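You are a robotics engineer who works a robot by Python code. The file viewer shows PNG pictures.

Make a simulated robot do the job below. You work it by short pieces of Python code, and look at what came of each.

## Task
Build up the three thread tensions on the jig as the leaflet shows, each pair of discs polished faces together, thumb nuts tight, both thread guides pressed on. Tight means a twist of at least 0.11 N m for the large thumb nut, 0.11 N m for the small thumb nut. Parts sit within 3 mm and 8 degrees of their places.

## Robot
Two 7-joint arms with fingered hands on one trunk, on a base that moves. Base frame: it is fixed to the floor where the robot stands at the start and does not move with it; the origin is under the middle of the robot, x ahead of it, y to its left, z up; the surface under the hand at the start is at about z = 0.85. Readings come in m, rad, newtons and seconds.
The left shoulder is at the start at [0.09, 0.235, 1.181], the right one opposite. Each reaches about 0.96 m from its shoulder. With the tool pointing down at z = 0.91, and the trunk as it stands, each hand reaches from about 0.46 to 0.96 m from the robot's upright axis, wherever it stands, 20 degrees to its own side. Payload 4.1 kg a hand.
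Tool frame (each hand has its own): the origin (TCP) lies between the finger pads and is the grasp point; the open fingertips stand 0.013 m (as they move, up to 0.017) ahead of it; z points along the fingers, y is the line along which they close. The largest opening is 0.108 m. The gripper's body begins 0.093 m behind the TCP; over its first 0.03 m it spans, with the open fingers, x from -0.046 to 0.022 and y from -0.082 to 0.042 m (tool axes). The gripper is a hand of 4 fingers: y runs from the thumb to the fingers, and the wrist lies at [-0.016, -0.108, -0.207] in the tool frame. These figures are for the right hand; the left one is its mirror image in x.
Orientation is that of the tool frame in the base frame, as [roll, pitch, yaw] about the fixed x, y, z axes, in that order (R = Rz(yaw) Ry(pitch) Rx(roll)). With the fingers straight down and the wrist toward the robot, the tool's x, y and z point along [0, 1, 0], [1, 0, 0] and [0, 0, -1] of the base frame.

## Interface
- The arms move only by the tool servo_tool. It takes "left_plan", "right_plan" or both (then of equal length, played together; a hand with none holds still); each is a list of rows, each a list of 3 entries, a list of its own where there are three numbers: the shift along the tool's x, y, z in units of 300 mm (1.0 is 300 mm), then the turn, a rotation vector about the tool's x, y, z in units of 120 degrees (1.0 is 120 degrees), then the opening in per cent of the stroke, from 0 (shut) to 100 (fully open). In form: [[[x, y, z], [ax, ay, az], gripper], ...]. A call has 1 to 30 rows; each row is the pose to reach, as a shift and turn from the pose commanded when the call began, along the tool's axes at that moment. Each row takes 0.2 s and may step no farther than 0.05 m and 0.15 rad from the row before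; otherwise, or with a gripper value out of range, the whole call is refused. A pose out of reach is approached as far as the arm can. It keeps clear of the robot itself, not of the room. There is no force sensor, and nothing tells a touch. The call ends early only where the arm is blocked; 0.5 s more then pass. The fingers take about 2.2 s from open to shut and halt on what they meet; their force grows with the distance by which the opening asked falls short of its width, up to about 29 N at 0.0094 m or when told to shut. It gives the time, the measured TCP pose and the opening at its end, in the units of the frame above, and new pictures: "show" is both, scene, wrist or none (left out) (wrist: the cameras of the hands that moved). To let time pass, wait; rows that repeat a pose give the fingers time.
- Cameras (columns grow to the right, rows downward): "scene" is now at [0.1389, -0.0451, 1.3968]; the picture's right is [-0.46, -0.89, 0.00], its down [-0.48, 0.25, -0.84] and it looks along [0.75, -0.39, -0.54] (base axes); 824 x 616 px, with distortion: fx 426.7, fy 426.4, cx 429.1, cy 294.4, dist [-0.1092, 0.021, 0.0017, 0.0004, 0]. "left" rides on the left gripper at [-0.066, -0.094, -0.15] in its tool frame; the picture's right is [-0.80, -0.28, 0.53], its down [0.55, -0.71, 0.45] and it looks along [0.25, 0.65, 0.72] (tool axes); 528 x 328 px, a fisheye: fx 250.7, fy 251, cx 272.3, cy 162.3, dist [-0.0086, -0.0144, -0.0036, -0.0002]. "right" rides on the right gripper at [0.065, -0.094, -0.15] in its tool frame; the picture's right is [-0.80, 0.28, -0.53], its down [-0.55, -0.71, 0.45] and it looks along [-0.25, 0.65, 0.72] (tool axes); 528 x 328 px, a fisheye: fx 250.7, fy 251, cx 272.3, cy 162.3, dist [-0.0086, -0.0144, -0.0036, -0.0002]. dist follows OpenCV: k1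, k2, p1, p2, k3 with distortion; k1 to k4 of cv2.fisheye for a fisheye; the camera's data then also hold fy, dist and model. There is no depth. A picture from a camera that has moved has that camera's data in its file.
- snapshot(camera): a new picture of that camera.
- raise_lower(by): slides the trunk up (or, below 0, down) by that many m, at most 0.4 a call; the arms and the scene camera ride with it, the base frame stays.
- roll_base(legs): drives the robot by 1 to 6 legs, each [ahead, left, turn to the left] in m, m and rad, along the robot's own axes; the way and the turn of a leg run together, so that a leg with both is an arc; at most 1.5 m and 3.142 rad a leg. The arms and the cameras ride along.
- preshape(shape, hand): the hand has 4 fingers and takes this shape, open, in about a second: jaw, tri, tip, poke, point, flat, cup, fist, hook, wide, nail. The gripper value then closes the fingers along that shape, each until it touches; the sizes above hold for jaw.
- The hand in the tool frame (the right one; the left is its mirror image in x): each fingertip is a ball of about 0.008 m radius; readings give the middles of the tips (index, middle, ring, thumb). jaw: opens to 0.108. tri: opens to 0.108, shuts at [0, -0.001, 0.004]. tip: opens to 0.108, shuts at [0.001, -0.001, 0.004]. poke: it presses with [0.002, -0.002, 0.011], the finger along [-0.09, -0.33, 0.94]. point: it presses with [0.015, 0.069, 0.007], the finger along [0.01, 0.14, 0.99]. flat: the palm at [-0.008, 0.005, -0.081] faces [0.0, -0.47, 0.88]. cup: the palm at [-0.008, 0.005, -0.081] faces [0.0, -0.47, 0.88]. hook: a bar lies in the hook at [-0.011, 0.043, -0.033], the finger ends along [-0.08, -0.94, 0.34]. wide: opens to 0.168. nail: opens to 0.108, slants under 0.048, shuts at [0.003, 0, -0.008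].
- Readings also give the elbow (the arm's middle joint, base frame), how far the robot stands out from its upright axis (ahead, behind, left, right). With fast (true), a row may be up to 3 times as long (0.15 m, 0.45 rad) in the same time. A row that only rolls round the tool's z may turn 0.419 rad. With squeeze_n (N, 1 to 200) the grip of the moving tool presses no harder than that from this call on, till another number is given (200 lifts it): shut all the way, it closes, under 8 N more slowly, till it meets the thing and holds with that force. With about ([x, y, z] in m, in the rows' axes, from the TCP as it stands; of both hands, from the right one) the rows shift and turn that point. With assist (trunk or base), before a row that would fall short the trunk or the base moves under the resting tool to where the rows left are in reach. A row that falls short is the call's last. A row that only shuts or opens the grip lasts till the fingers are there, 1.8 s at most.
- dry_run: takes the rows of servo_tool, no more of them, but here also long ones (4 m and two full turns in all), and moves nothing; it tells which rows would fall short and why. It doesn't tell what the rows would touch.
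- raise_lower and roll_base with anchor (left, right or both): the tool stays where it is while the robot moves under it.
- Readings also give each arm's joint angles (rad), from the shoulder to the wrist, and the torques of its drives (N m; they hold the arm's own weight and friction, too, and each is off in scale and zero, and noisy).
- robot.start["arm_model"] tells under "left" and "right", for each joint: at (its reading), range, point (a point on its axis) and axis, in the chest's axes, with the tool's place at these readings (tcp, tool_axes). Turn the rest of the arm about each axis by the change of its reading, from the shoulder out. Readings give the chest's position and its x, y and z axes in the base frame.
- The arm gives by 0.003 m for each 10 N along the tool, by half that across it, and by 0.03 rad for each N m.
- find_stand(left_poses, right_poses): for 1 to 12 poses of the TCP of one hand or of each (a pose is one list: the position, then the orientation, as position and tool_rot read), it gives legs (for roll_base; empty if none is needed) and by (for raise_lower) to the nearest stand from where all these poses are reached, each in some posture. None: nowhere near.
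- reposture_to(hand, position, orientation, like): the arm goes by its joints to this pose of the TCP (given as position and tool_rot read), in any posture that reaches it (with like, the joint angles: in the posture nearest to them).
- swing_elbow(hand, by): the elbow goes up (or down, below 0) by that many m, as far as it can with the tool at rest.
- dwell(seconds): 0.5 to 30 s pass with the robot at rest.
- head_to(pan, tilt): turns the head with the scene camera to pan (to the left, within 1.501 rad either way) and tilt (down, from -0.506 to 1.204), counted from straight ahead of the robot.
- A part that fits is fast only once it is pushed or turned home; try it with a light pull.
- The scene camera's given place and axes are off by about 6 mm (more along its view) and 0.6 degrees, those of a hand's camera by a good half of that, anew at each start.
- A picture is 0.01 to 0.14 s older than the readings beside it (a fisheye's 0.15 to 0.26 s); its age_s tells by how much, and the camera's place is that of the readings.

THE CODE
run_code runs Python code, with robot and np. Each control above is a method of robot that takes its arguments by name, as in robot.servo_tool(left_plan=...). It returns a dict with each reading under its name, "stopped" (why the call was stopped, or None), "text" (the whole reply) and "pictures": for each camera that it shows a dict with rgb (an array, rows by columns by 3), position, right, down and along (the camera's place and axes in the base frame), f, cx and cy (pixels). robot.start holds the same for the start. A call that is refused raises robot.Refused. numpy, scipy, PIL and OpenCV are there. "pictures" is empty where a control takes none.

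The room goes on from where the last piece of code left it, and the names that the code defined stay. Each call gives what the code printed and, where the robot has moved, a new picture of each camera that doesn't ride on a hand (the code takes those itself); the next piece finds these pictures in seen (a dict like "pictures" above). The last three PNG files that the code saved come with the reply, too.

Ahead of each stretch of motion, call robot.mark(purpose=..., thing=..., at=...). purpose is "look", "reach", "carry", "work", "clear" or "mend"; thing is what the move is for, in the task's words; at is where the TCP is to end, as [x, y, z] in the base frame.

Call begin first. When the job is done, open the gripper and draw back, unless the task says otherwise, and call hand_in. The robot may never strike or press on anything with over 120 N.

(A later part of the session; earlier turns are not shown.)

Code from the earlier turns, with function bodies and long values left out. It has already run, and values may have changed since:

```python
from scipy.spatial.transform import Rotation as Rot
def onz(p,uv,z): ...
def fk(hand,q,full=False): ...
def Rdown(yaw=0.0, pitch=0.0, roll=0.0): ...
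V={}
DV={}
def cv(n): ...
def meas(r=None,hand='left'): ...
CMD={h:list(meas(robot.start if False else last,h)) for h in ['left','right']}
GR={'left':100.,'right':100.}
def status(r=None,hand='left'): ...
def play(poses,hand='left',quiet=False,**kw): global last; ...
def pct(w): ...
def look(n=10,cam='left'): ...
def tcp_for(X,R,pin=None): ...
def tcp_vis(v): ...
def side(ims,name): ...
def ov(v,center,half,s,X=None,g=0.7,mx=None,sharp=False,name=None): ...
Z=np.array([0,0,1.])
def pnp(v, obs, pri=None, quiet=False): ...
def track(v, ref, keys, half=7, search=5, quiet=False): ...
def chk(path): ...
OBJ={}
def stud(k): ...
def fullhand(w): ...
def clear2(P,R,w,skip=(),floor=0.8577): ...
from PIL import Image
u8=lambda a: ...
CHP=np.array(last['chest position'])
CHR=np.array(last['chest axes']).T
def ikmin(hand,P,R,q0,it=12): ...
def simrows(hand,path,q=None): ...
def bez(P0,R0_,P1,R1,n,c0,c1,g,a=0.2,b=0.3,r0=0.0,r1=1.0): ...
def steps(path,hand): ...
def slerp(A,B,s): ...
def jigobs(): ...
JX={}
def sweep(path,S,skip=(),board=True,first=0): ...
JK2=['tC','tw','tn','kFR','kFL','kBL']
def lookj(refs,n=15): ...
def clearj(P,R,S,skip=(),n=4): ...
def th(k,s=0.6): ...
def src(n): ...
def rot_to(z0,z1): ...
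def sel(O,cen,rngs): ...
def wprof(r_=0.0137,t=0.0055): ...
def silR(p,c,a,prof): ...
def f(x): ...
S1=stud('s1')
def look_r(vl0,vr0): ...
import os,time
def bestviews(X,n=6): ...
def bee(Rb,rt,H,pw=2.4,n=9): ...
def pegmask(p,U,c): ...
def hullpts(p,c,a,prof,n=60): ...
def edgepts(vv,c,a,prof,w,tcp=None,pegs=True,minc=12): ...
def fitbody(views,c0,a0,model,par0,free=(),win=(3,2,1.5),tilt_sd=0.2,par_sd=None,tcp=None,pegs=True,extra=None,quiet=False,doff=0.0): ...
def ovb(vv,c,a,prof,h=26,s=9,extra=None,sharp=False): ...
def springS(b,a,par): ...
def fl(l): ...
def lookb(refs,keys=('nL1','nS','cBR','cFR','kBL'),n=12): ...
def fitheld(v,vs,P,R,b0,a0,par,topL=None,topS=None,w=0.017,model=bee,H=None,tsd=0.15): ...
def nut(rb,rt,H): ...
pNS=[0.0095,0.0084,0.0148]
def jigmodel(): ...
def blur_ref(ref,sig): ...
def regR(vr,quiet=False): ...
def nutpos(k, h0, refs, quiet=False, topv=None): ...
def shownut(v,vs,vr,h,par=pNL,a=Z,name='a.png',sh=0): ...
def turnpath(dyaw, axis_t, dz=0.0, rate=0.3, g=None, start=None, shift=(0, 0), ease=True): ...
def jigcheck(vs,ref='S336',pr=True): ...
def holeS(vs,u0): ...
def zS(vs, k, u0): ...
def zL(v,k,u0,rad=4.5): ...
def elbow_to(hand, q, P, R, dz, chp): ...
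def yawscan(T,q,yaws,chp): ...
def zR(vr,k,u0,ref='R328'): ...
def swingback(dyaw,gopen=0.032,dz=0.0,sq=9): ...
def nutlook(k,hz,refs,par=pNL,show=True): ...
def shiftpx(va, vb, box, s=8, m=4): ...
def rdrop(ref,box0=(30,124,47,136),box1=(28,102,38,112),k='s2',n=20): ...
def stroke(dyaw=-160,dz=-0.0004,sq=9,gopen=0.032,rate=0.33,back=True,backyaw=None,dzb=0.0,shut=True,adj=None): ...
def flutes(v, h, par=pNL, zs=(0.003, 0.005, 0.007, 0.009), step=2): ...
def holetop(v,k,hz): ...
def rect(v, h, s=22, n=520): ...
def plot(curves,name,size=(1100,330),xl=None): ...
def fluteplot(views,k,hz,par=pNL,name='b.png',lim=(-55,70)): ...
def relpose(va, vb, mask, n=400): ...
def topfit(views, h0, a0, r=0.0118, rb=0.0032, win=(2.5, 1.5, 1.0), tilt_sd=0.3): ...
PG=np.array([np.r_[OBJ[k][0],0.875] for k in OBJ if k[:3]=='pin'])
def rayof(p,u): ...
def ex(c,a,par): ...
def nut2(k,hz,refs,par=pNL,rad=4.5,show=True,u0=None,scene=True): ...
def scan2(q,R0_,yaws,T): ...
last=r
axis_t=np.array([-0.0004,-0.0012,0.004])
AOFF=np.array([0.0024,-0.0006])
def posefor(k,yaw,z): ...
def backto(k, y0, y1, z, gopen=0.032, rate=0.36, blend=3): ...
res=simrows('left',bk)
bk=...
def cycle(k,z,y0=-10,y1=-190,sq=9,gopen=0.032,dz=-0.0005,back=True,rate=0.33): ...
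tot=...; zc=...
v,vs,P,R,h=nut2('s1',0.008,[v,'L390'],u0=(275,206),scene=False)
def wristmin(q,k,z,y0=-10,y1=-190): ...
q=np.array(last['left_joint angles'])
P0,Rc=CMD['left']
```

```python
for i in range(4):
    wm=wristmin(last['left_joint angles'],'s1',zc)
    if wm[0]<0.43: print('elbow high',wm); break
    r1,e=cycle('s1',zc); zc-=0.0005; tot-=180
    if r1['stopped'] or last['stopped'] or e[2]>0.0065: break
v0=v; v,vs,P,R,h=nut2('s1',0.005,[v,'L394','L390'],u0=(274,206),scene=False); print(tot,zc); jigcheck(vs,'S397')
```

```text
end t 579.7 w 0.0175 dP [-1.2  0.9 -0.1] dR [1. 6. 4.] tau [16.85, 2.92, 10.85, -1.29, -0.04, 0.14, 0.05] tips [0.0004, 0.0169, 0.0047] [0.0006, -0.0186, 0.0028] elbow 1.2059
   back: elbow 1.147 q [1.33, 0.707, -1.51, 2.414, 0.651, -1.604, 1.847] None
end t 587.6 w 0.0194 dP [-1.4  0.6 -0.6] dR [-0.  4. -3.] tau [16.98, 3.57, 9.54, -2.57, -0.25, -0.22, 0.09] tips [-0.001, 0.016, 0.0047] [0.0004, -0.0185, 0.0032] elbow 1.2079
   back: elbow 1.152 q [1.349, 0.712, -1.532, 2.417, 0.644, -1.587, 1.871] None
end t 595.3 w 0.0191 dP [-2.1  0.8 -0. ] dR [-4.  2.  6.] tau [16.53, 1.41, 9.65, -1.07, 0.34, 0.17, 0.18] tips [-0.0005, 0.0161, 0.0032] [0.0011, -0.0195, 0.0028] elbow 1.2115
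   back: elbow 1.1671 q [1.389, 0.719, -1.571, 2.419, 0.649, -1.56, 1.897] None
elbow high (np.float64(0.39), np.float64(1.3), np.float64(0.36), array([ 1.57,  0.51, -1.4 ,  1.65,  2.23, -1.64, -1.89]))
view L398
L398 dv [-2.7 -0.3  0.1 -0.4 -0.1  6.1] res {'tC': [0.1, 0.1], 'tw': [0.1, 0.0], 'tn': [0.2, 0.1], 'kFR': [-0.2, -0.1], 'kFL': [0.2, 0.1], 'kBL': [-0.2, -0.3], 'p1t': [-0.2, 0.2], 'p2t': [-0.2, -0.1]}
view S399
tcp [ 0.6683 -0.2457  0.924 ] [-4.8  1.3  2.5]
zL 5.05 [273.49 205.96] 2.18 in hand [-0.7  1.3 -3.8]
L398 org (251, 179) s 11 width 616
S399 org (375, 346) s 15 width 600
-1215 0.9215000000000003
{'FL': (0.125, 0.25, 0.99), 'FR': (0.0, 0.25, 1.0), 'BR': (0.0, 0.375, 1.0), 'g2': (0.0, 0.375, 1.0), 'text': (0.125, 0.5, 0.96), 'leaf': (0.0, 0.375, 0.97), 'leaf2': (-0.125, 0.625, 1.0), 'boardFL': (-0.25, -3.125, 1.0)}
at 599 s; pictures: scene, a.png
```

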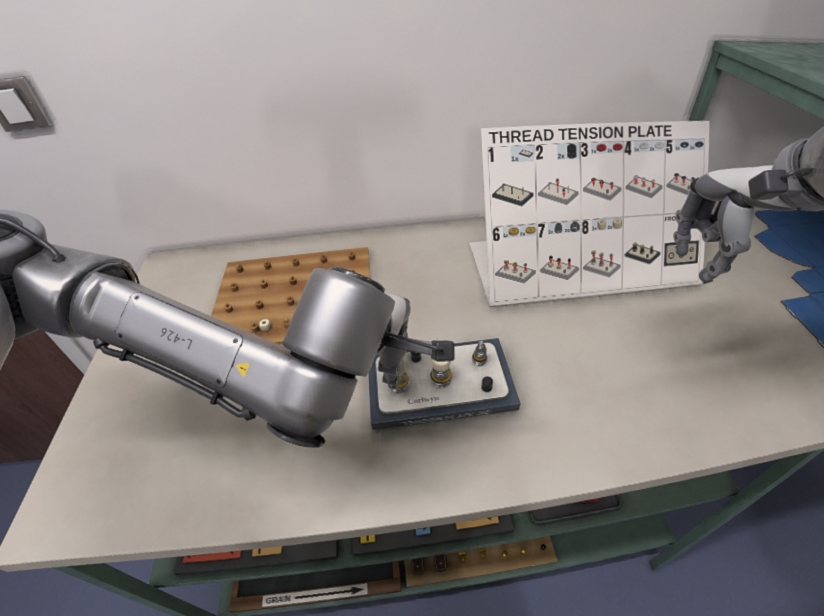

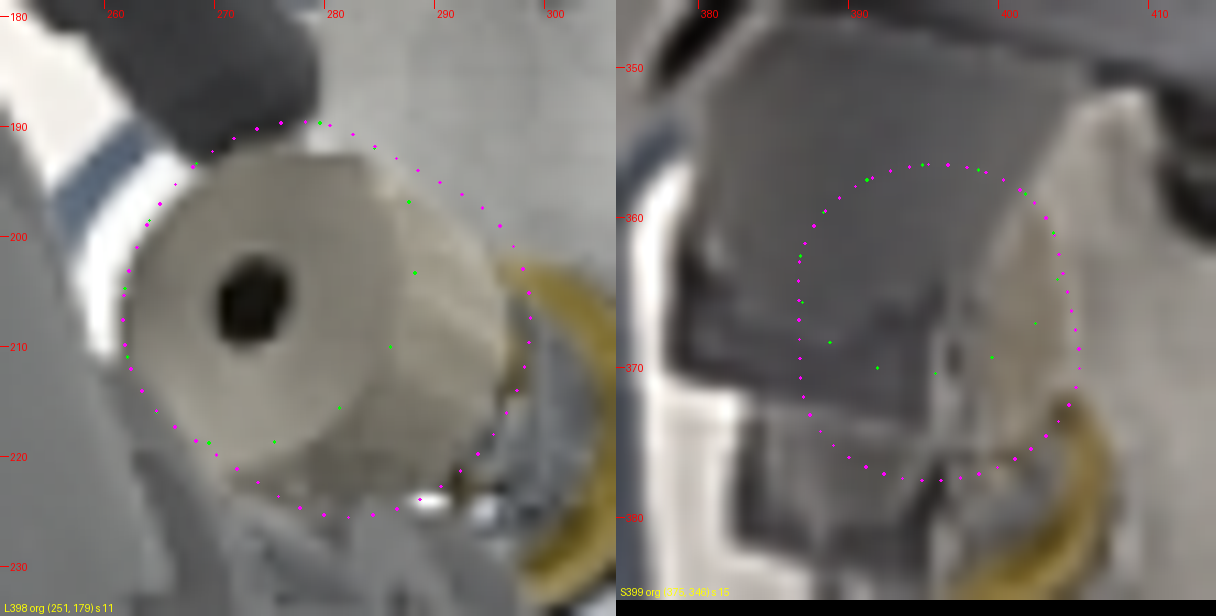

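```python
r=robot.swing_elbow(hand='left',by=-0.055); last=r; status(r)
print(wristmin(last['left_joint angles'],'s1',zc,-10,-200))
r1,e=cycle('s1',zc,-10,-200,back=False); zc-=0.0005; tot-=190
bk=backto('s1',-200,5,zc); res=simrows('left',bk); print(np.round(res[1:5],2),res[0].round(2)); assert chk(bk) and res[1]<0.001 and res[0][5]<0
r=play(bk,squeeze_n=9)
v0=v; v,vs,P,R,h=nut2('s1',0.0045,[v,'L396','L394'],u0=(274,206),scene=False); print(tot,zc,wristmin(last['left_joint angles'],'s1',zc,5,-200))
```

```text
t=600.3 P=[ 0.6699 -0.246   0.9216] yaw=-10.1 dP(mm)=[-3.2  1.   0.1] dR(mrad)=[-0. -2. -2.] w=0.0305 stopped=None
  tips [[-0.0002, 0.0252, 0.0051], [0.0087, -0.0042, -0.0503], [0.0271, -0.0074, -0.06], [0.0019, -0.0239, 0.0032]] 
  q [1.251, 0.682, -1.431, 2.41, 0.628, -1.669, 1.78] elbow [0.6169, 0.1255, 1.1211] tau [13.25, 3.16, 8.15, 2.36, -1.3, -0.32, 0.18]
(np.float64(0.64), np.float64(1.23), np.float64(0.23), array([ 1.51,  0.47, -1.32,  1.65,  2.15, -1.78, -1.95]))
end t 604.2 w 0.0168 dP [-2.9  1.3 -0.6] dR [-4.  5.  2.] tau [15.84, 1.56, 9.63, 0.32, 0.13, 0.34, 0.04] tips [-0.001, 0.0167, 0.0046] [0.0015, -0.0188, 0.0038] elbow 1.1899
[0.   0.11 0.14 1.13] [ 1.33  0.62 -1.46  2.37  0.74 -1.81  2.06]
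14 every row is in reach
t=608.3 P=[ 0.6699 -0.2458  0.9212] yaw=5.2 dP(mm)=[-3.1  0.9  0.2] dR(mrad)=[-2.  0.  4.] w=0.0308 stopped=None
  tips [[0.0005, 0.0232, 0.0047], [0.009, -0.0053, -0.0513], [0.0267, -0.0084, -0.0595], [0.0021, -0.0243, 0.0027]] 
  q [1.307, 0.613, -1.454, 2.388, 0.723, -1.838, 2.066] elbow [0.6287, 0.0954, 1.1255] tau [13.9, 1.83, 8.37, 0.87, -1.06, -0.59, 0.16]
view L400
L400 dv [-1.3  0.  -0.8 -0.8  0.9 13.6] res {'tC': [-0.1, 0.1], 'tw': [0.1, 0.1], 'tn': [0.0, -0.1], 'kFR': [0.0, -0.2], 'kFL': [-0.0, 0.3], 'p1t': [0.5, 0.2], 'p2t': [-0.6, -0.2]}
view S401
tcp [ 0.6686 -0.2449  0.9223] [-4.5  1.8  1.3]
zL 5.1 [273.48 205.33] 2.49 in hand [-1.8  0.7 -5.6]
L400 org (251, 178) s 11 width 616
S401 org (375, 346) s 15 width 600
-1405 0.9210000000000004 (np.float64(0.56), np.float64(1.25), np.float64(0.26), array([ 1.54,  0.47, -1.36,  1.65,  2.17, -1.75, -1.97]))
at 608 s; pictures: scene, a.png
```

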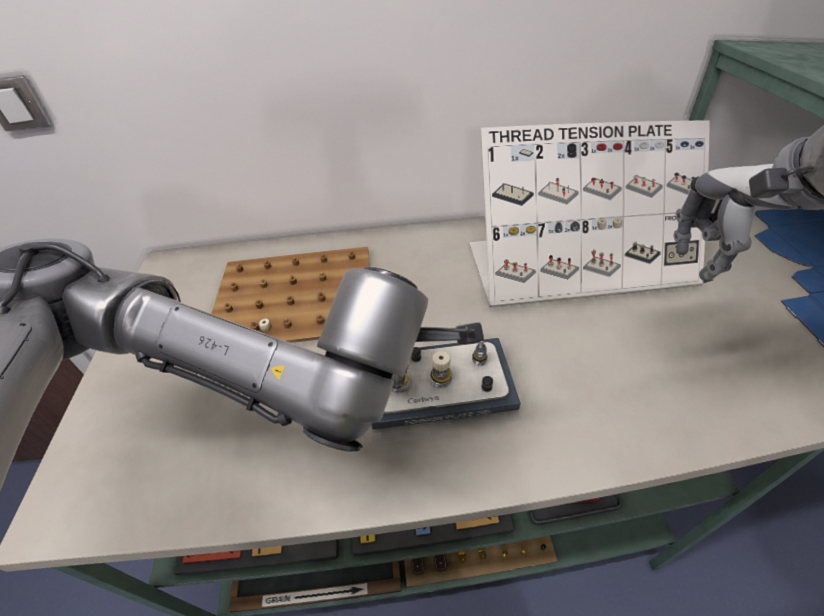

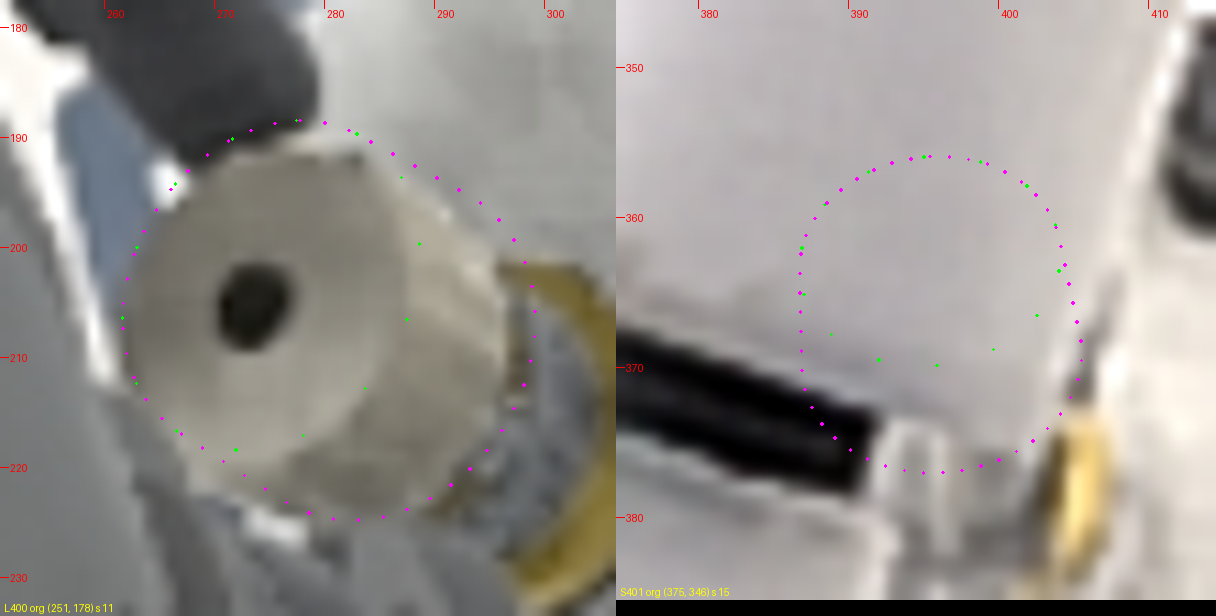

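```python
P0,Rc=CMD['left']; Pa,Ra=posefor('s1',5,zc+0.0002)
a1_=turnpath(-155,axis_t,dz=-0.0004,rate=0.3,g=0,start=(Pa,Ra),ease=False)
ys=np.r_[-np.cumsum([6,13,17,17,17,17,17,17,15,13,11,9,8,6])]; print(ys[-1])
fw=[(P0,Rc,0)]+[(*posefor('s1',5+y_,zc+0.0002+0.0005*y_/183),0) for y_ in ys]; fw+=[fw[-1]]
res=simrows('left',fw); print(np.round(res[1:5],2),res[0].round(2)); assert chk(fw) and res[1]<0.001 and res[0][5]<0
robot.mark(purpose='work',thing='tighten the large thumb nut on the left stud',at=fw[-1][0].tolist())
r=play(fw,squeeze_n=22); tot-=183
v,vs,P,R,h=nut2('s1',0.0052,['L392','L373','L365'],u0=(274,205),scene=False); jigcheck(vs,'S393'); va=v
```

```text
-183
[0.   0.11 0.44 1.12] [ 1.53  0.55 -1.37  1.67  2.23 -1.56 -1.73]
16 left hand would fall short: row 15, 16 (row 15: joint 6, 7 at its end (1 is at the shoulder); short by 0.001 m and 2.182 rad; another posture of the arm reaches the last pose; with assist the robot looks for a place from which the rows are in reach)
Traceback (most recent call last):
  File "code322", line 6, in <module>
    res=simrows('left',fw); print(np.round(res[1:5],2),res[0].round(2)); assert chk(fw) and res[1]<0.001 and res[0][5]<0
                                                                                ^^^^^^^^^^^^^^^^^^^^^^^^^^^^^^^^^^^^^^^^
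AssertionError
at 608 s; pictures: scene
```

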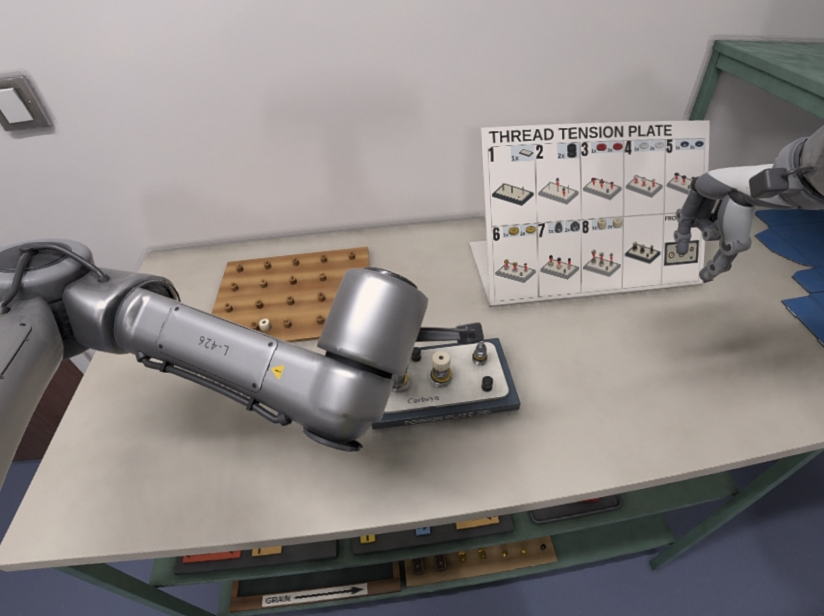

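```python
ys=np.r_[-np.cumsum([6,13,17,17,17,17,17,17,15,13,11,8,6,4])]; print(ys[-1])
fw=[(P0,Rc,0)]+[(*posefor('s1',5+y_,zc+0.0002+0.0005*y_/180),0) for y_ in ys]; fw+=[fw[-1]]
res=simrows('left',fw); print(np.round(res[1:5],2),res[0].round(2)); assert chk(fw) and res[1]<0.001 and res[0][5]<0
robot.mark(purpose='work',thing='tighten the large thumb nut on the left stud',at=fw[-1][0].tolist())
r=play(fw,squeeze_n=22); tot+=ys[-1]
v,vs,P,R,h=nut2('s1',0.0052,['L392','L373','L365'],u0=(274,205),scene=False); jigcheck(vs,'S393'); va=v
```

```text
-178
[0.   0.11 0.49 1.12] [ 1.52  0.57 -1.37  1.69  2.24 -1.51 -1.66]
16 every row is in reach
t=612.6 P=[ 0.6697 -0.2483  0.9207] yaw=-172.4 dP(mm)=[-1.  -0.5 -0. ] dR(mrad)=[-6.  3. 10.] w=0.0189 stopped=None
  tips [[-0.0035, 0.0156, 0.0034], [0.0088, -0.0018, -0.0628], [0.028, -0.0035, -0.0701], [-0.0005, -0.0177, 0.003]] 
  q [1.499, 0.583, -1.347, 1.714, 2.225, -1.506, -1.642] elbow [0.6446, 0.0619, 1.1956] tau [16.71, 2.11, 11.19, 0.74, 0.64, 0.25, -0.06]
view L402
L402 dv [ 1.8  1.  -0.7 -0.2  0.2  0.1] res {'kFL': [-0.1, -0.0], 'kBL': [-0.0, 0.2], 'kFR': [-0.7, -2.3], 'p1t': [0.4, -0.1], 'p2t': [0.2, 0.7]}
view S403
tcp [ 0.6686 -0.2473  0.9216] [-2.1  0.4  0.9]
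zL 4.6 [274.38 204.85] 1.0 in hand [-0.6 -0.9 -5.8]
L402 org (251, 180) s 11 width 616
S403 org (375, 347) s 15 width 600
{'FL': (-0.125, -0.375, 0.99), 'FR': (0.25, -0.25, 1.0), 'BR': (0.25, -0.375, 0.99), 'g2': (0.25, -0.375, 1.0), 'text': (0.0, -0.5, 0.93), 'leaf': (0.125, -0.625, 0.97), 'leaf2': (0.625, -0.875, 1.0), 'boardFL': (-0.375, -0.375, 0.99)}
at 613 s; pictures: scene, a.png
```

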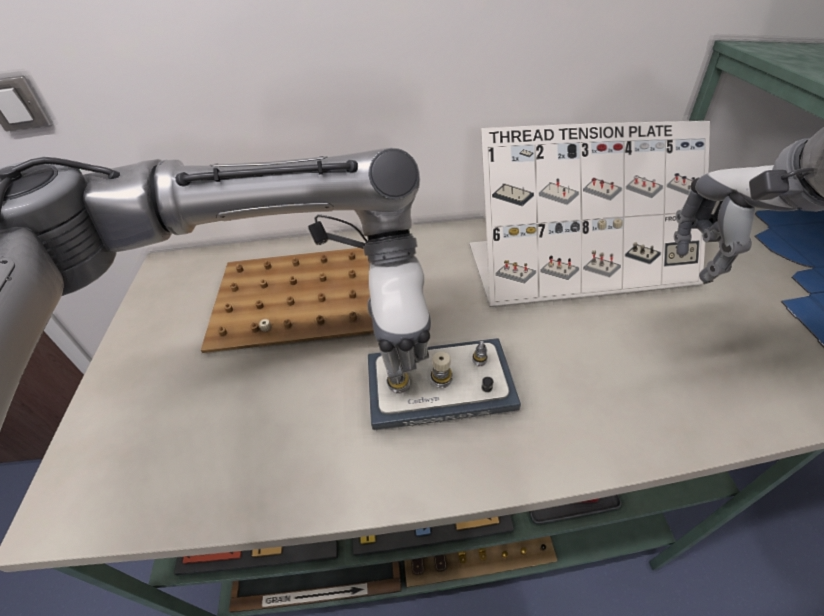

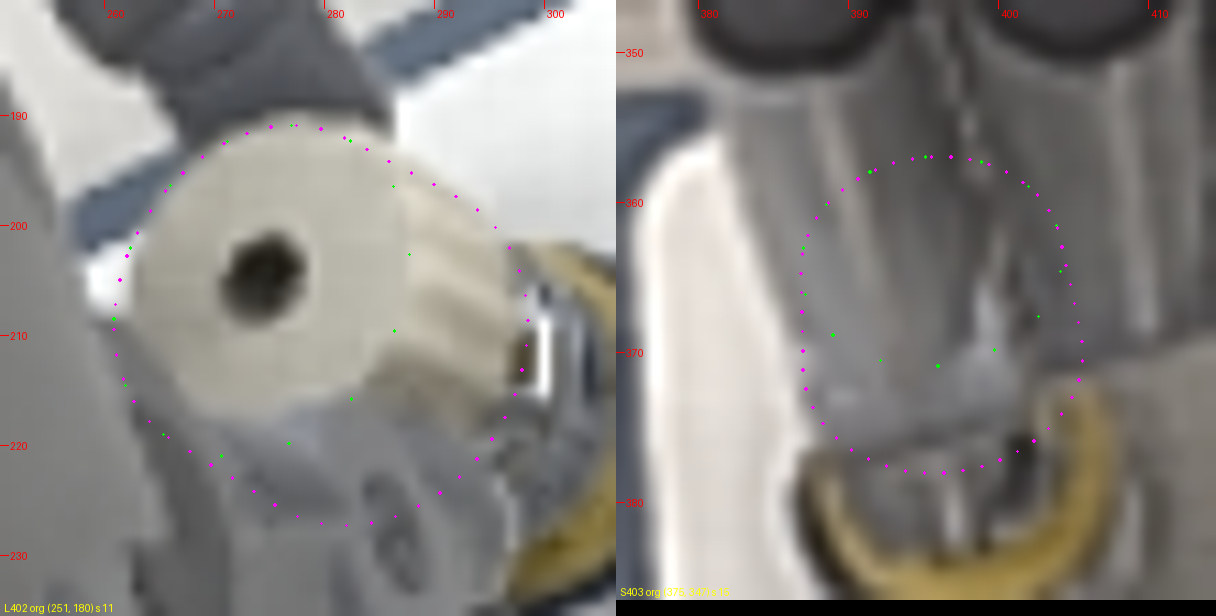

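```python
path=turnpath(-12,axis_t,rate=0.07,g=0,ease=False); path+=[path[-1]]; assert chk(path)
r=play(path,squeeze_n=22); tot-=12
v,vs,P,R=lookj([va,'L392']); jigcheck(vs,'S403')
fluteplot([va,v],'s1',0.0048)
side([ov(k_,S1,(28,28),10,np.zeros((0,3))+S1) for k_ in (va,v)],'a.png'); time.sleep(0.3)
```

```text
4 every row is in reach
t=613.9 P=[ 0.6698 -0.2484  0.9206] yaw=175.9 dP(mm)=[-0.9 -0.9 -0.1] dR(mrad)=[-7.  4. 16.] w=0.0189 stopped=None
  tips [[-0.0035, 0.0156, 0.0034], [0.0088, -0.0018, -0.0628], [0.028, -0.0035, -0.0701], [0.0001, -0.0179, 0.0021]] 
  q [1.506, 0.532, -1.342, 1.684, 2.203, -1.621, -1.782] elbow [0.6455, 0.0441, 1.1972] tau [16.53, 0.88, 10.74, -0.03, 0.62, -0.16, -0.04]
view L404
L404 dv [-0.4  0.4  0.1  1.2 -0.2  0.4] res {'kFR': [0.5, 0.5], 'kFL': [0.4, -0.6], 'kBL': [-0.1, -0.2], 'p1t': [-0.1, 0.2], 'p2t': [0.1, -1.0], 'tn': [-4.1, 3.0]}
view S405
tcp [ 0.669  -0.2475  0.9218] [-1.6 -0.   1.1]
{'FL': (-0.125, 0.0, 1.0), 'FR': (0.0, 0.0, 1.0), 'BR': (-0.125, -0.125, 1.0), 'g2': (-0.125, 0.0, 1.0), 'text': (0.0, 0.0, 0.99), 'leaf': (0.0, 0.0, 1.0), 'leaf2': (0.0, -0.125, 1.0), 'boardFL': (0.0, 0.0, 1.0)}
L402 camera at 41.0
L404 camera at 29.4
L402 org (249, 179) s 10 width 560
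L404 org (249, 178) s 10 width 560
at 614 s; pictures: scene, b.png, a.png
```

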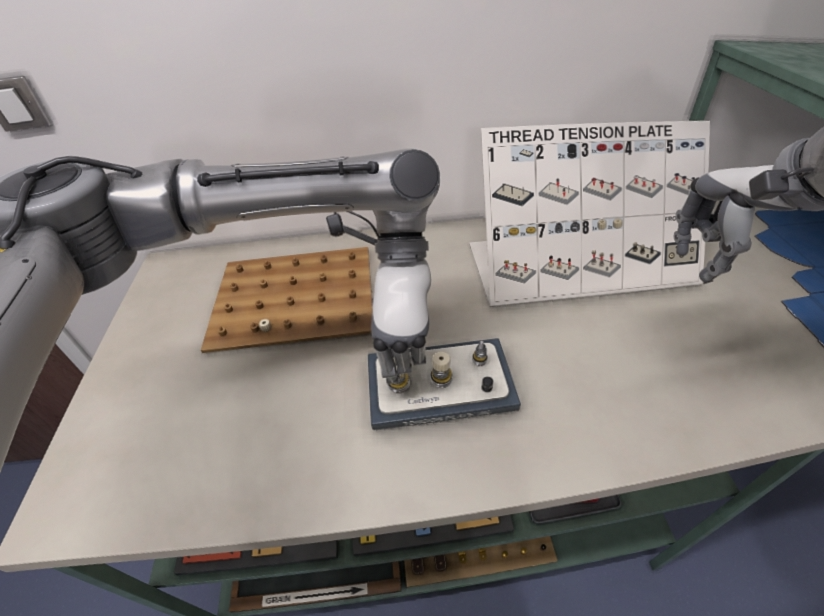

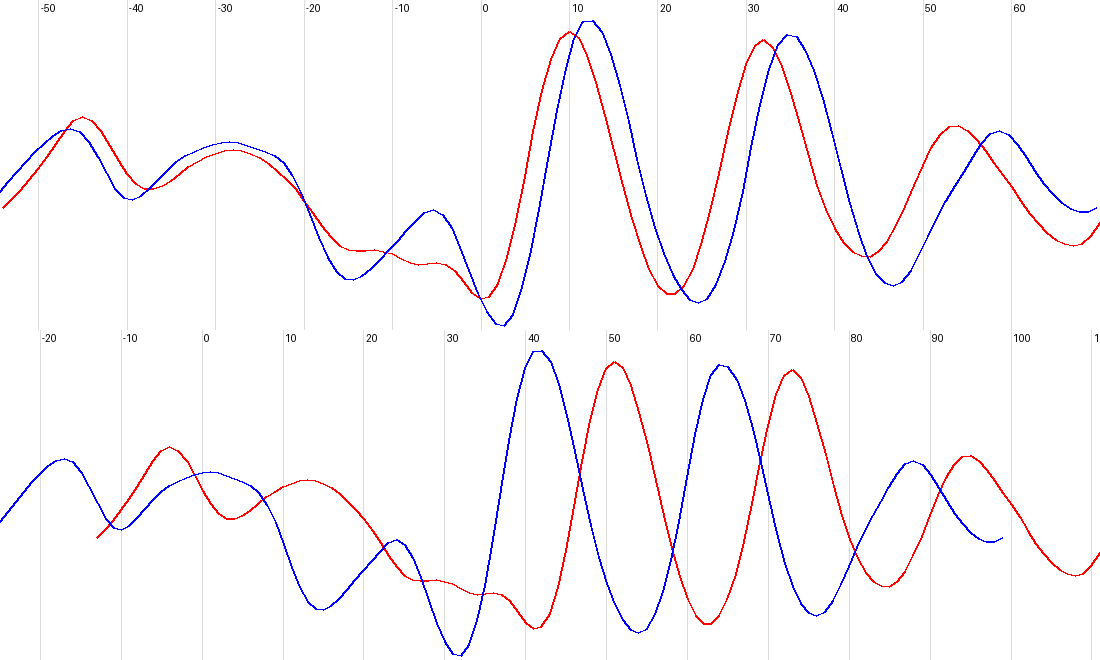

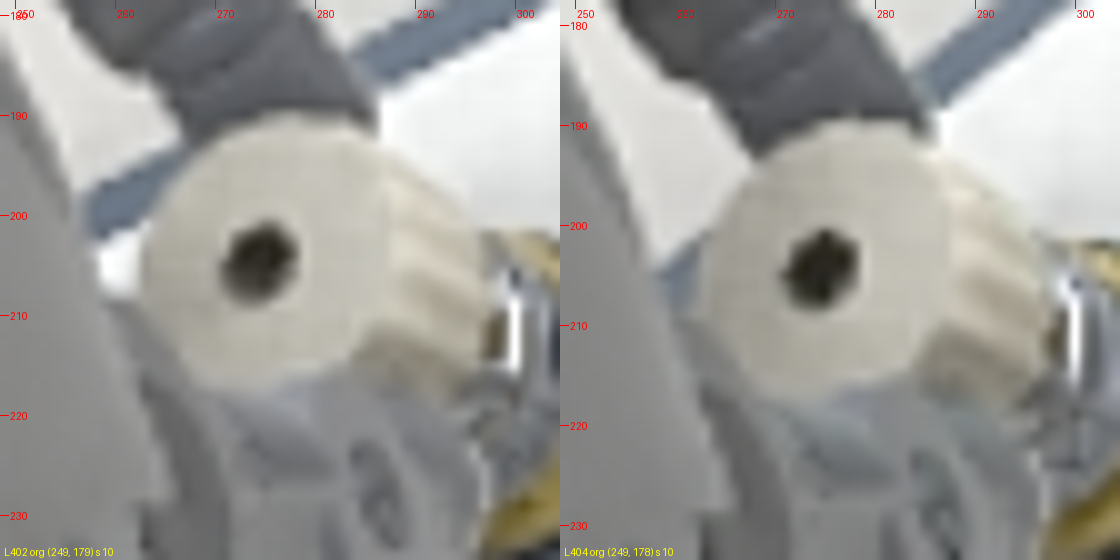

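```python
vb=v
path=turnpath(-12,axis_t,rate=0.07,g=0,ease=False); path+=[path[-1]]; assert chk(path)
r=play(path,squeeze_n=22); tot-=12
v,vs,P,R=lookj([vb,'L392']); jigcheck(vs,'S403'); vc=v; rl=last
def release(k,g=0.034,sq=22,refs=()):
    vc=v; rl=last; P0,Rc=CMD['left']
    r=play([(P0,Rc,pct(g))]*2,squeeze_n=sq); v2,vs2,P,R=lookj([vc]+list(refs))
    print('dtau',(np.array(r['left_joint torques'])-np.array(rl['left_joint torques'])).round(2))
    Pc,Rc_=tcp_vis(vc); print('vision: hand turned by (mrad, base)',(Rot.from_matrix(R@Rc_.T).as_rotvec()*1000).round(1),'moved (tool)',(R.T@(P-Pc)*1000).round(2))
    return v2,vs2
robot.mark(purpose='clear',thing='let go of the tightened large thumb nut',at=CMD['left'][0].tolist())
v,vs=release('s1')
fluteplot([vb,vc,v],'s1',0.0048)
side([Image.fromarray(u8(V[k_]['rgb'])).resize((792,492),Image.LANCZOS) for k_ in (vc,v)],'a.png'); time.sleep(0.3)
```

```text
4 every row is in reach
t=615.2 P=[ 0.6677 -0.2502  0.9212] yaw=163.0 dP(mm)=[-2.9 -3.   0.5] dR(mrad)=[-4.  3.  0.] w=0.0187 stopped=None
  tips [[-0.0015, 0.0164, 0.0041], [0.0088, -0.0018, -0.0628], [0.028, -0.0035, -0.0701], [0.0001, -0.0179, 0.0021]] 
  q [1.527, 0.485, -1.356, 1.677, 2.173, -1.717, -1.936] elbow [0.6494, 0.0223, 1.1953] tau [16.24, 6.77, 7.9, -0.97, -0.21, -3.1, 0.46]
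view L406
L406 dv [ 0.5 -0.7  0.3  0.5 -0.4  8. ] res {'tw': [1.0, -0.8], 'tn': [1.7, -0.1], 'kFR': [0.1, 2.2], 'kFL': [-0.9, 0.1], 'kBL': [-0.1, -0.7], 'p1t': [-0.1, 0.4], 'p2t': [-0.3, 0.1]}
view S407
tcp [ 0.6679 -0.2506  0.922 ] [-2.7 -3.4  1.3]
{'FL': (-1.625, -0.25, 0.99), 'FR': (-1.625, -0.5, 0.99), 'BR': (-1.5, -0.625, 0.96), 'g2': (-1.5, -0.375, 1.0), 'text': (-1.5, -0.125, 0.94), 'leaf': (-1.625, -0.375, 0.95), 'leaf2': (-1.375, -0.875, 1.0), 'boardFL': (-1.125, 0.0, 0.99)}
t=616.9 P=[ 0.6685 -0.2472  0.9212] yaw=163.0 dP(mm)=[-2.1  0.   0.5] dR(mrad)=[ 2.  1. -0.] w=0.0364 stopped=None
  tips [[-0.0007, 0.0252, 0.0044], [0.0089, -0.0036, -0.0517], [0.0269, -0.0086, -0.0601], [0.0018, -0.0251, 0.003]] 
  q [1.527, 0.483, -1.356, 1.676, 2.171, -1.724, -1.932] elbow [0.6494, 0.0223, 1.1953] tau [16.65, 3.38, 9.88, -1.3, 0.0, -0.61, 0.18]
view L408
L408 dv [ 1.9 -0.3 -0.2 -0.1 -0.3 -2.3] res {'tC': [1.1, -0.2], 'tw': [-3.1, -2.5], 'tn': [-2.0, -2.2], 'kFR': [0.1, 0.1], 'kFL': [0.5, 0.4], 'kBL': [-0.0, 0.3], 'p1t': [-0.1, 0.3], 'p2t': [0.2, 0.0]}
view S409
tcp [ 0.6687 -0.2469  0.9225] [-2.   0.3  1.8]
dtau [ 0.41 -3.39  1.98 -0.33  0.21  2.49 -0.28]
vision: hand turned by (mrad, base) [  6.2  -0.4 -10.9] moved (tool) [-3.74  0.41 -0.5 ]
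L404 camera at 29.4
L406 camera at 15.2
L408 camera at 15.8
at 617 s; pictures: scene, b.png, a.png
```

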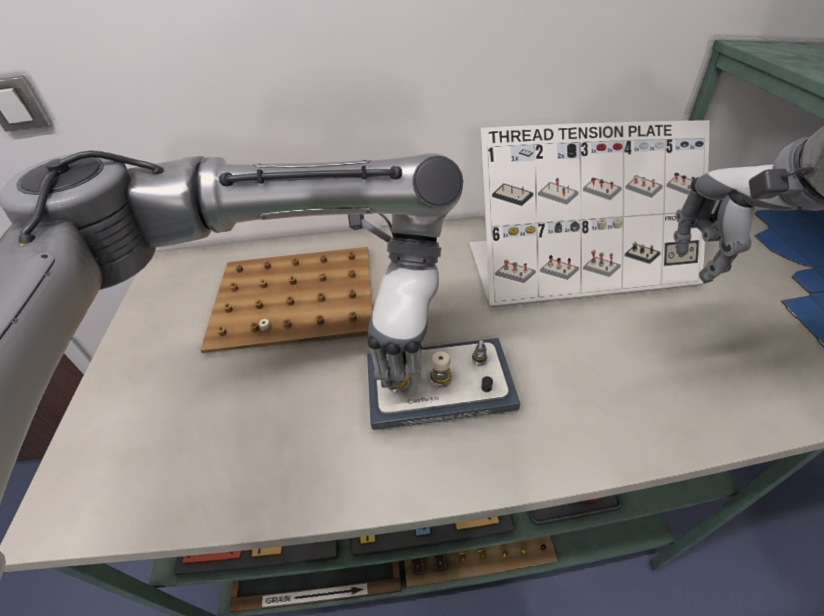

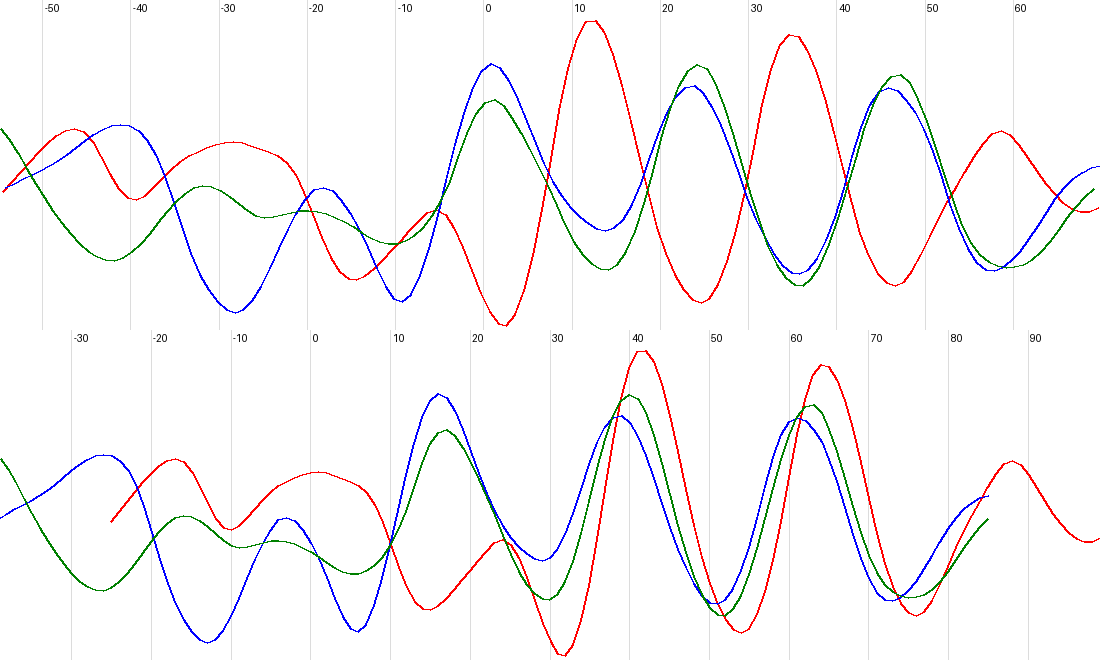

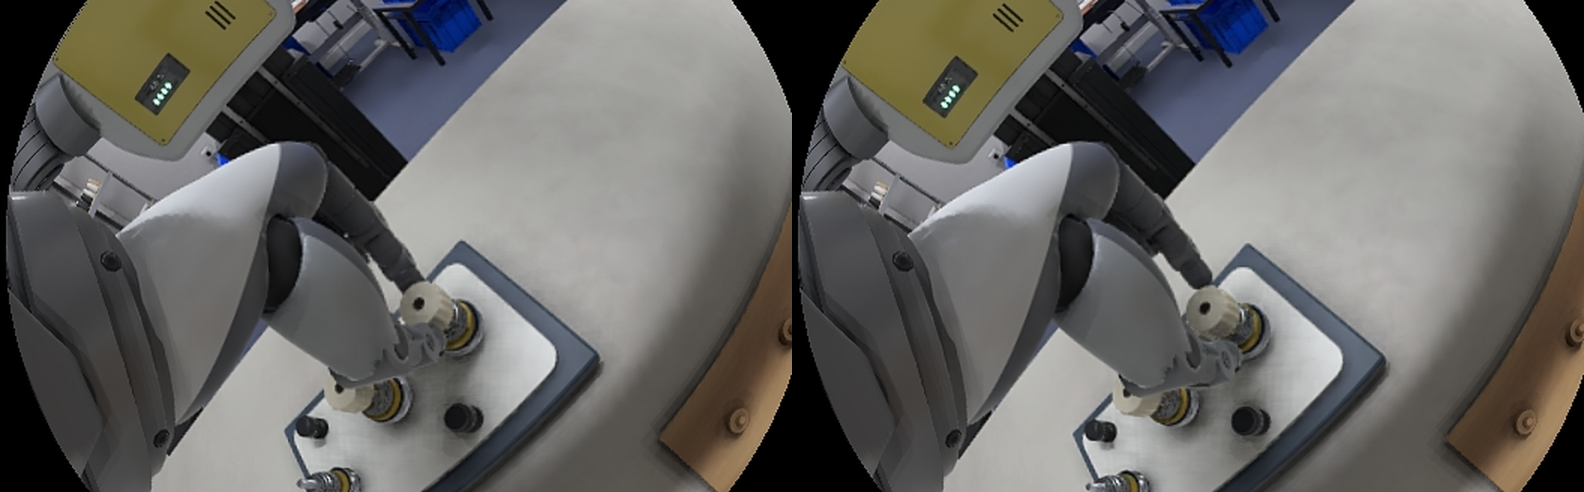

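```python
JX['n1']=(S1[:2].copy(),0.013,0.9285)
jigcheck(vs,'S403')
cS=np.array([0.8212,-0.0272,0.8587]); print(OBJ['nS'],[(k,OBJ[k][0]) for k in OBJ if k[:3]=='peg' and np.linalg.norm(OBJ[k][0]-cS[:2])<0.06])
for yaw in (-45,-35,-25,-15,0):
    Rn=Rdown(yaw); T1=tcp_for(cS+[0,0,0.008],Rn,np.array([0,-0.001,0.0038])); print(yaw,T1,[fl(clear2(T1,Rn,w_,skip=('nS',)))[:2] for w_ in (0.026,0.029)])
P0,Rc=CMD['left']; q=np.array(last['left_joint angles'])
for yaw in (-25,):
    Rn=Rdown(yaw); T1=tcp_for(cS+[0,0,0.008],Rn,np.array([0,-0.001,0.0038])); H=T1+[0.0015,-0.0005,0.028]
    path=[(P0+[0,0,dz],Rot.from_euler('z',dy,degrees=True).as_matrix()@Rc,GR['left']) for dz,dy in ((0.006,3),(0.019,11))]
    path+=bez(path[-1][0],path[-1][1],H,Rn,22,np.array([0,0,0.05]),np.array([0,0,0.05]),pct(0.027),a=0.08,b=0.2,r0=0.0,r1=0.99); path+=[path[-1]]
    res=simrows('left',path); sw=sweep(path,fullhand(0.034),first=1); print(np.round(res[1:5],2),res[0].round(2),res[5].round(2),sw,steps(path,'left'))
    chk(path)
    P3,R3=posefor('s3',-40,0.94); p2=bez(H,Rn,P3,R3,14,np.array([0,0,0.08]),np.array([0,0,0.05]),0); res2=simrows('left',p2,res[0]); print(np.round(res2[1:5],2),res2[0].round(2),res2[5].round(2))
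    for de in (0,-0.04,-0.08):
        q1=elbow_to('left',res2[0],P3,R3,de,CHP) if de else res2[0]
        print(de,wristmin(q1,'s3',0.925,-40,-185),yawscan(P3,q1,range(-40,60,4),CHP)[-1][0])
```

```text
{'FL': (-0.5, -0.25, 0.99), 'FR': (-0.5, -0.375, 0.99), 'BR': (-0.375, -0.375, 0.96), 'g2': (-0.375, -0.375, 1.0), 'text': (-0.375, -0.125, 0.88), 'leaf': (-0.5, -0.25, 0.96), 'leaf2': (-0.375, -0.5, 1.0), 'boardFL': (-0.375, -0.25, 0.99)}
(array([ 0.8212, -0.0272]), 0.01, 0.874) [('peg01', array([ 0.8207, -0.0085])), ('peg02', array([ 0.8226, -0.0646])), ('peg11', array([ 0.876 , -0.0069]))]
-45 [ 0.8219 -0.0279  0.8705] [[('peg01', -0.1), ('pin01', 3.9)], [('peg01', 0.7), ('pin01', 4.7)]]
-35 [ 0.822  -0.0278  0.8705] [[('peg01', 3.0), ('pin01', 7.0)], [('peg01', 3.8), ('pin01', 7.8)]]
-25 [ 0.8221 -0.0276  0.8705] [[('peg01', 5.9), ('pin01', 9.9)], [('peg01', 6.8), ('pin01', 10.8)]]
-15 [ 0.8222 -0.0275  0.8705] [[('peg01', 8.7), ('pin01', 12.7)], [('peg01', 9.7), ('pin01', 13.7)]]
0 [ 0.8222 -0.0272  0.8705] [[('peg01', 12.6), ('floor', 15.8)], [('peg01', 13.7), ('floor', 15.8)]]
[0.   0.29 0.47 1.2 ] [ 1.39  1.22 -1.71  2.04  0.83 -0.67  1.09] [0.52 0.27 1.22] [('n1', 2.8), ('c1', 9.9), ('s1', 12.9), ('nS', 16.8)] (0.016, 0.15)
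25 every row is in reach
[0.   0.29 0.4  1.22] [ 1.6   0.56 -1.62  2.12  0.8  -1.06  1.47] [0.65 0.04 1.22]
0 (np.float64(0.37), np.float64(1.3), np.float64(0.29), array([ 1.59,  0.18, -1.31,  1.2 ,  2.19, -1.72, -1.85])) 40
-0.04 (np.float64(0.57), np.float64(1.24), np.float64(0.26), array([ 1.57,  0.17, -1.27,  1.21,  2.15, -1.75, -1.83])) 24
-0.08 (np.float64(0.75), np.float64(1.19), np.float64(0.22), array([ 1.53,  0.17, -1.21,  1.21,  2.1 , -1.78, -1.8 ])) 12
at 617 s; pictures: scene
```

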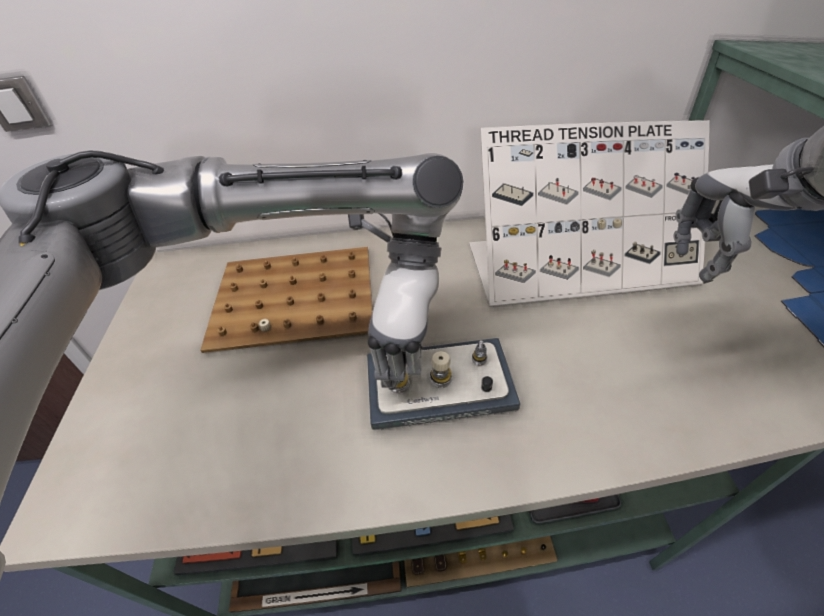

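```python
def fine(path,q,start=None,n=4):
    seq=[start or (CMD['left'][0],CMD['left'][1],0)]+list(path); m6=9; mm=9; ez=[]
    for a_,b_ in zip(seq[:-1],seq[1:]):
        for s in np.arange(1,n+1)/n:
            q,e,m=ikmin('left',CHR.T@(a_[0]+(b_[0]-a_[0])*s-CHP),CHR.T@slerp(a_[1],b_[1],s),q,5); m6=min(m6,-q[5]); mm=min(mm,m); ez.append((fk('left',q,True)[2]@CHR.T+CHP)[3][2])
    return q,round(m6,2),round(mm,2),round(min(ez),2),round(max(ez),2)
for de in (0,-0.03,-0.06):
    q1=elbow_to('left',q,P0,Rc,de,CHP) if de else q
    f1=fine(path,q1); f2=fine(p2,f1[0],(H,Rn,0)); print(de,f1[1:],f2[1:],wristmin(f2[0],'s3',0.925,-40,-185))
# leaflet: front face and the hand's clearance from it during strokes on the right stud
ps=cv('S409'); Lb=onz(ps,np.array([[490,305],[705,285]]),0.853); print(Lb)
def rayplane(p,u,y): d=rayof2(p,u); return p['position']+d*((y-p['position'][1])/d[1])
def rayof2(p,u):
    X=onz(p,np.array([u]),0.5)[0]-p['position']; return X/np.linalg.norm(X)
Lt=rayplane(ps,(482,128),Lb[0][1]); print('top left corner',Lt)
S_=fullhand(0.02); nL_=np.cross(Lb[1]-Lb[0],Lt-Lb[0]); nL_/=np.linalg.norm(nL_); nL_*=-np.sign(nL_[0])
for yw in (-120,-150,-180,-200,-215):
    P_,R_=posefor('s3',yw,0.922); C=P_+S_[:,:3]@R_.T; print(yw,'leaflet plane',(((C-Lb[0])@nL_)-S_[:,3]).min().round(3),fl(clearj(P_+[-0.0022,0.001,0.002],R_,fullhand(0.027),skip=('s3','c3'),n=2)))
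for yw in (20,0,-30,-60,-90):
    P_,R_=posefor('s3',yw,0.922); print(yw,fl(clearj(P_+[-0.0022,0.001,0.002],R_,fullhand(0.027),skip=('s3','c3'),n=2)))
```

```text
0 (np.float64(0.49), np.float64(0.27), np.float64(1.19), np.float64(1.27)) (np.float64(0.69), np.float64(0.29), np.float64(1.21), np.float64(1.25)) (np.float64(0.41), np.float64(1.29), np.float64(0.28), array([ 1.59,  0.18, -1.31,  1.2 ,  2.18, -1.73, -1.85]))
-0.03 (np.float64(0.68), np.float64(0.19), np.float64(1.16), np.float64(1.22)) (np.float64(0.82), np.float64(0.29), np.float64(1.16), np.float64(1.19)) (np.float64(0.68), np.float64(1.21), np.float64(0.24), array([ 1.55,  0.17, -1.24,  1.21,  2.12, -1.77, -1.81]))
-0.06 (np.float64(0.84), np.float64(0.1), np.float64(1.13), np.float64(1.17)) (np.float64(0.95), np.float64(0.3), np.float64(1.11), np.float64(1.14)) (np.float64(0.87), np.float64(1.15), np.float64(0.19), array([ 1.5 ,  0.16, -1.16,  1.22,  2.06, -1.82, -1.78]))
[[ 0.8356 -0.4184  0.853 ]
 [ 0.8384 -0.8464  0.853 ]]
top left corner [ 0.9946 -0.4184  1.1112]
-120 leaflet plane 0.134 [('w3', 18.1), ('d3', 19.9)]
-150 leaflet plane 0.112 [('w3', 18.1), ('d3', 20.0)]
-180 leaflet plane 0.107 [('w3', 18.2), ('d3', 20.0)]
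-200 leaflet plane 0.113 [('w3', 18.1), ('d3', 20.1)]
-215 leaflet plane 0.109 [('w3', 18.1), ('d3', 20.1)]
20 [('w3', 18.0), ('d3', 20.2)]
0 [('w3', 18.0), ('d3', 20.2)]
-30 [('w3', 18.1), ('d3', 20.1)]
-60 [('n2', 14.3), ('w3', 18.2)]
-90 [('w3', 18.1), ('n2', 18.9)]
at 617 s; pictures: none, as the robot has not moved
```

```python
yaw=-22; Rn=Rdown(yaw); T1=tcp_for(cS+[0,0,0.008],Rn,np.array([0,-0.001,0.0038])); H=T1+[0.0015,-0.0005,0.028]
robot.mark(purpose='reach',thing='small thumb nut',at=T1.tolist())
r=robot.swing_elbow(hand='left',by=-0.035); last=r; status(r)
path=[(P0+[0,0,dz],Rot.from_euler('z',dy,degrees=True).as_matrix()@Rc,GR['left']) for dz,dy in ((0.006,4),(0.019,12))]
path+=bez(path[-1][0],path[-1][1],H,Rn,23,np.array([0,0,0.05]),np.array([0,0,0.05]),pct(0.029),a=0.05,b=0.2,r0=0.0,r1=0.99); path+=[path[-1]]
res=simrows('left',path); sw=sweep(path,fullhand(0.034),first=1); print(np.round(res[1:5],2),res[0].round(2),res[5].round(2),sw,steps(path,'left'))
assert chk(path) and steps(path,'left')[1]<0.15 and res[4]>0.98 and sw[0][1]>2 and res[0][5]<0
r=play(path)
v=look(15); vs=look(6,'scene'); pnp(vs,track(vs,'S143',JK2+['nS'],5,3),quiet=True)
DV[v]=np.zeros(6); P,R=tcp_vis(v); print((P-CMD['left'][0])*1000); tips=P+np.array(last['left_fingertips'])[[0,3]]@R.T
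side([ovb(v,cS,Z,nut(*pNS),34,12,tips),ov(v,cS,(100,100),4,PG)],'a.png'); time.sleep(0.3)
```

```text
t=617.7 P=[ 0.6687 -0.247   0.9211] yaw=163.0 dP(mm)=[-1.9  0.2  0.4] dR(mrad)=[ 1.  1. -0.] w=0.0362 stopped=None
  tips [[-0.0007, 0.0252, 0.0044], [0.01, -0.0041, -0.0514], [0.0269, -0.0086, -0.0601], [0.0018, -0.0251, 0.003]] 
  q [1.45, 0.471, -1.262, 1.681, 2.114, -1.798, -1.887] elbow [0.649, 0.0265, 1.1703] tau [16.24, 2.61, 9.86, 0.02, 0.11, -0.46, 0.17]
[0.   0.22 0.46 1.17] [ 1.21  1.21 -1.46  2.06  0.84 -0.83  1.04] [0.51 0.28 1.18] [('n1', 2.8), ('c1', 9.9), ('s1', 12.9), ('nS', 16.8)] (0.015, 0.143)
26 every row is in reach
t=623.0 P=[ 0.8206 -0.028   0.8983] yaw=-22.1 dP(mm)=[-3.   0.1 -0.2] dR(mrad)=[-2.  0. -2.] w=0.0278 stopped=None
  tips [[-0.0012, 0.0219, 0.0046], [0.01, -0.0041, -0.0514], [0.0269, -0.0086, -0.0601], [0.001, -0.0229, 0.0026]] 
  q [1.23, 1.22, -1.511, 2.07, 0.805, -0.798, 1.086] elbow [0.5094, 0.2817, 1.1951] tau [13.37, 5.75, 10.37, -0.43, -0.96, 0.35, 0.13]
view L410
view S411
[-1.205   0.4302  0.7148]
L410 org (263, 186) s 12 width 816
L410 org (201, 122) s 4 width 800
at 623 s; pictures: scene, a.png
```

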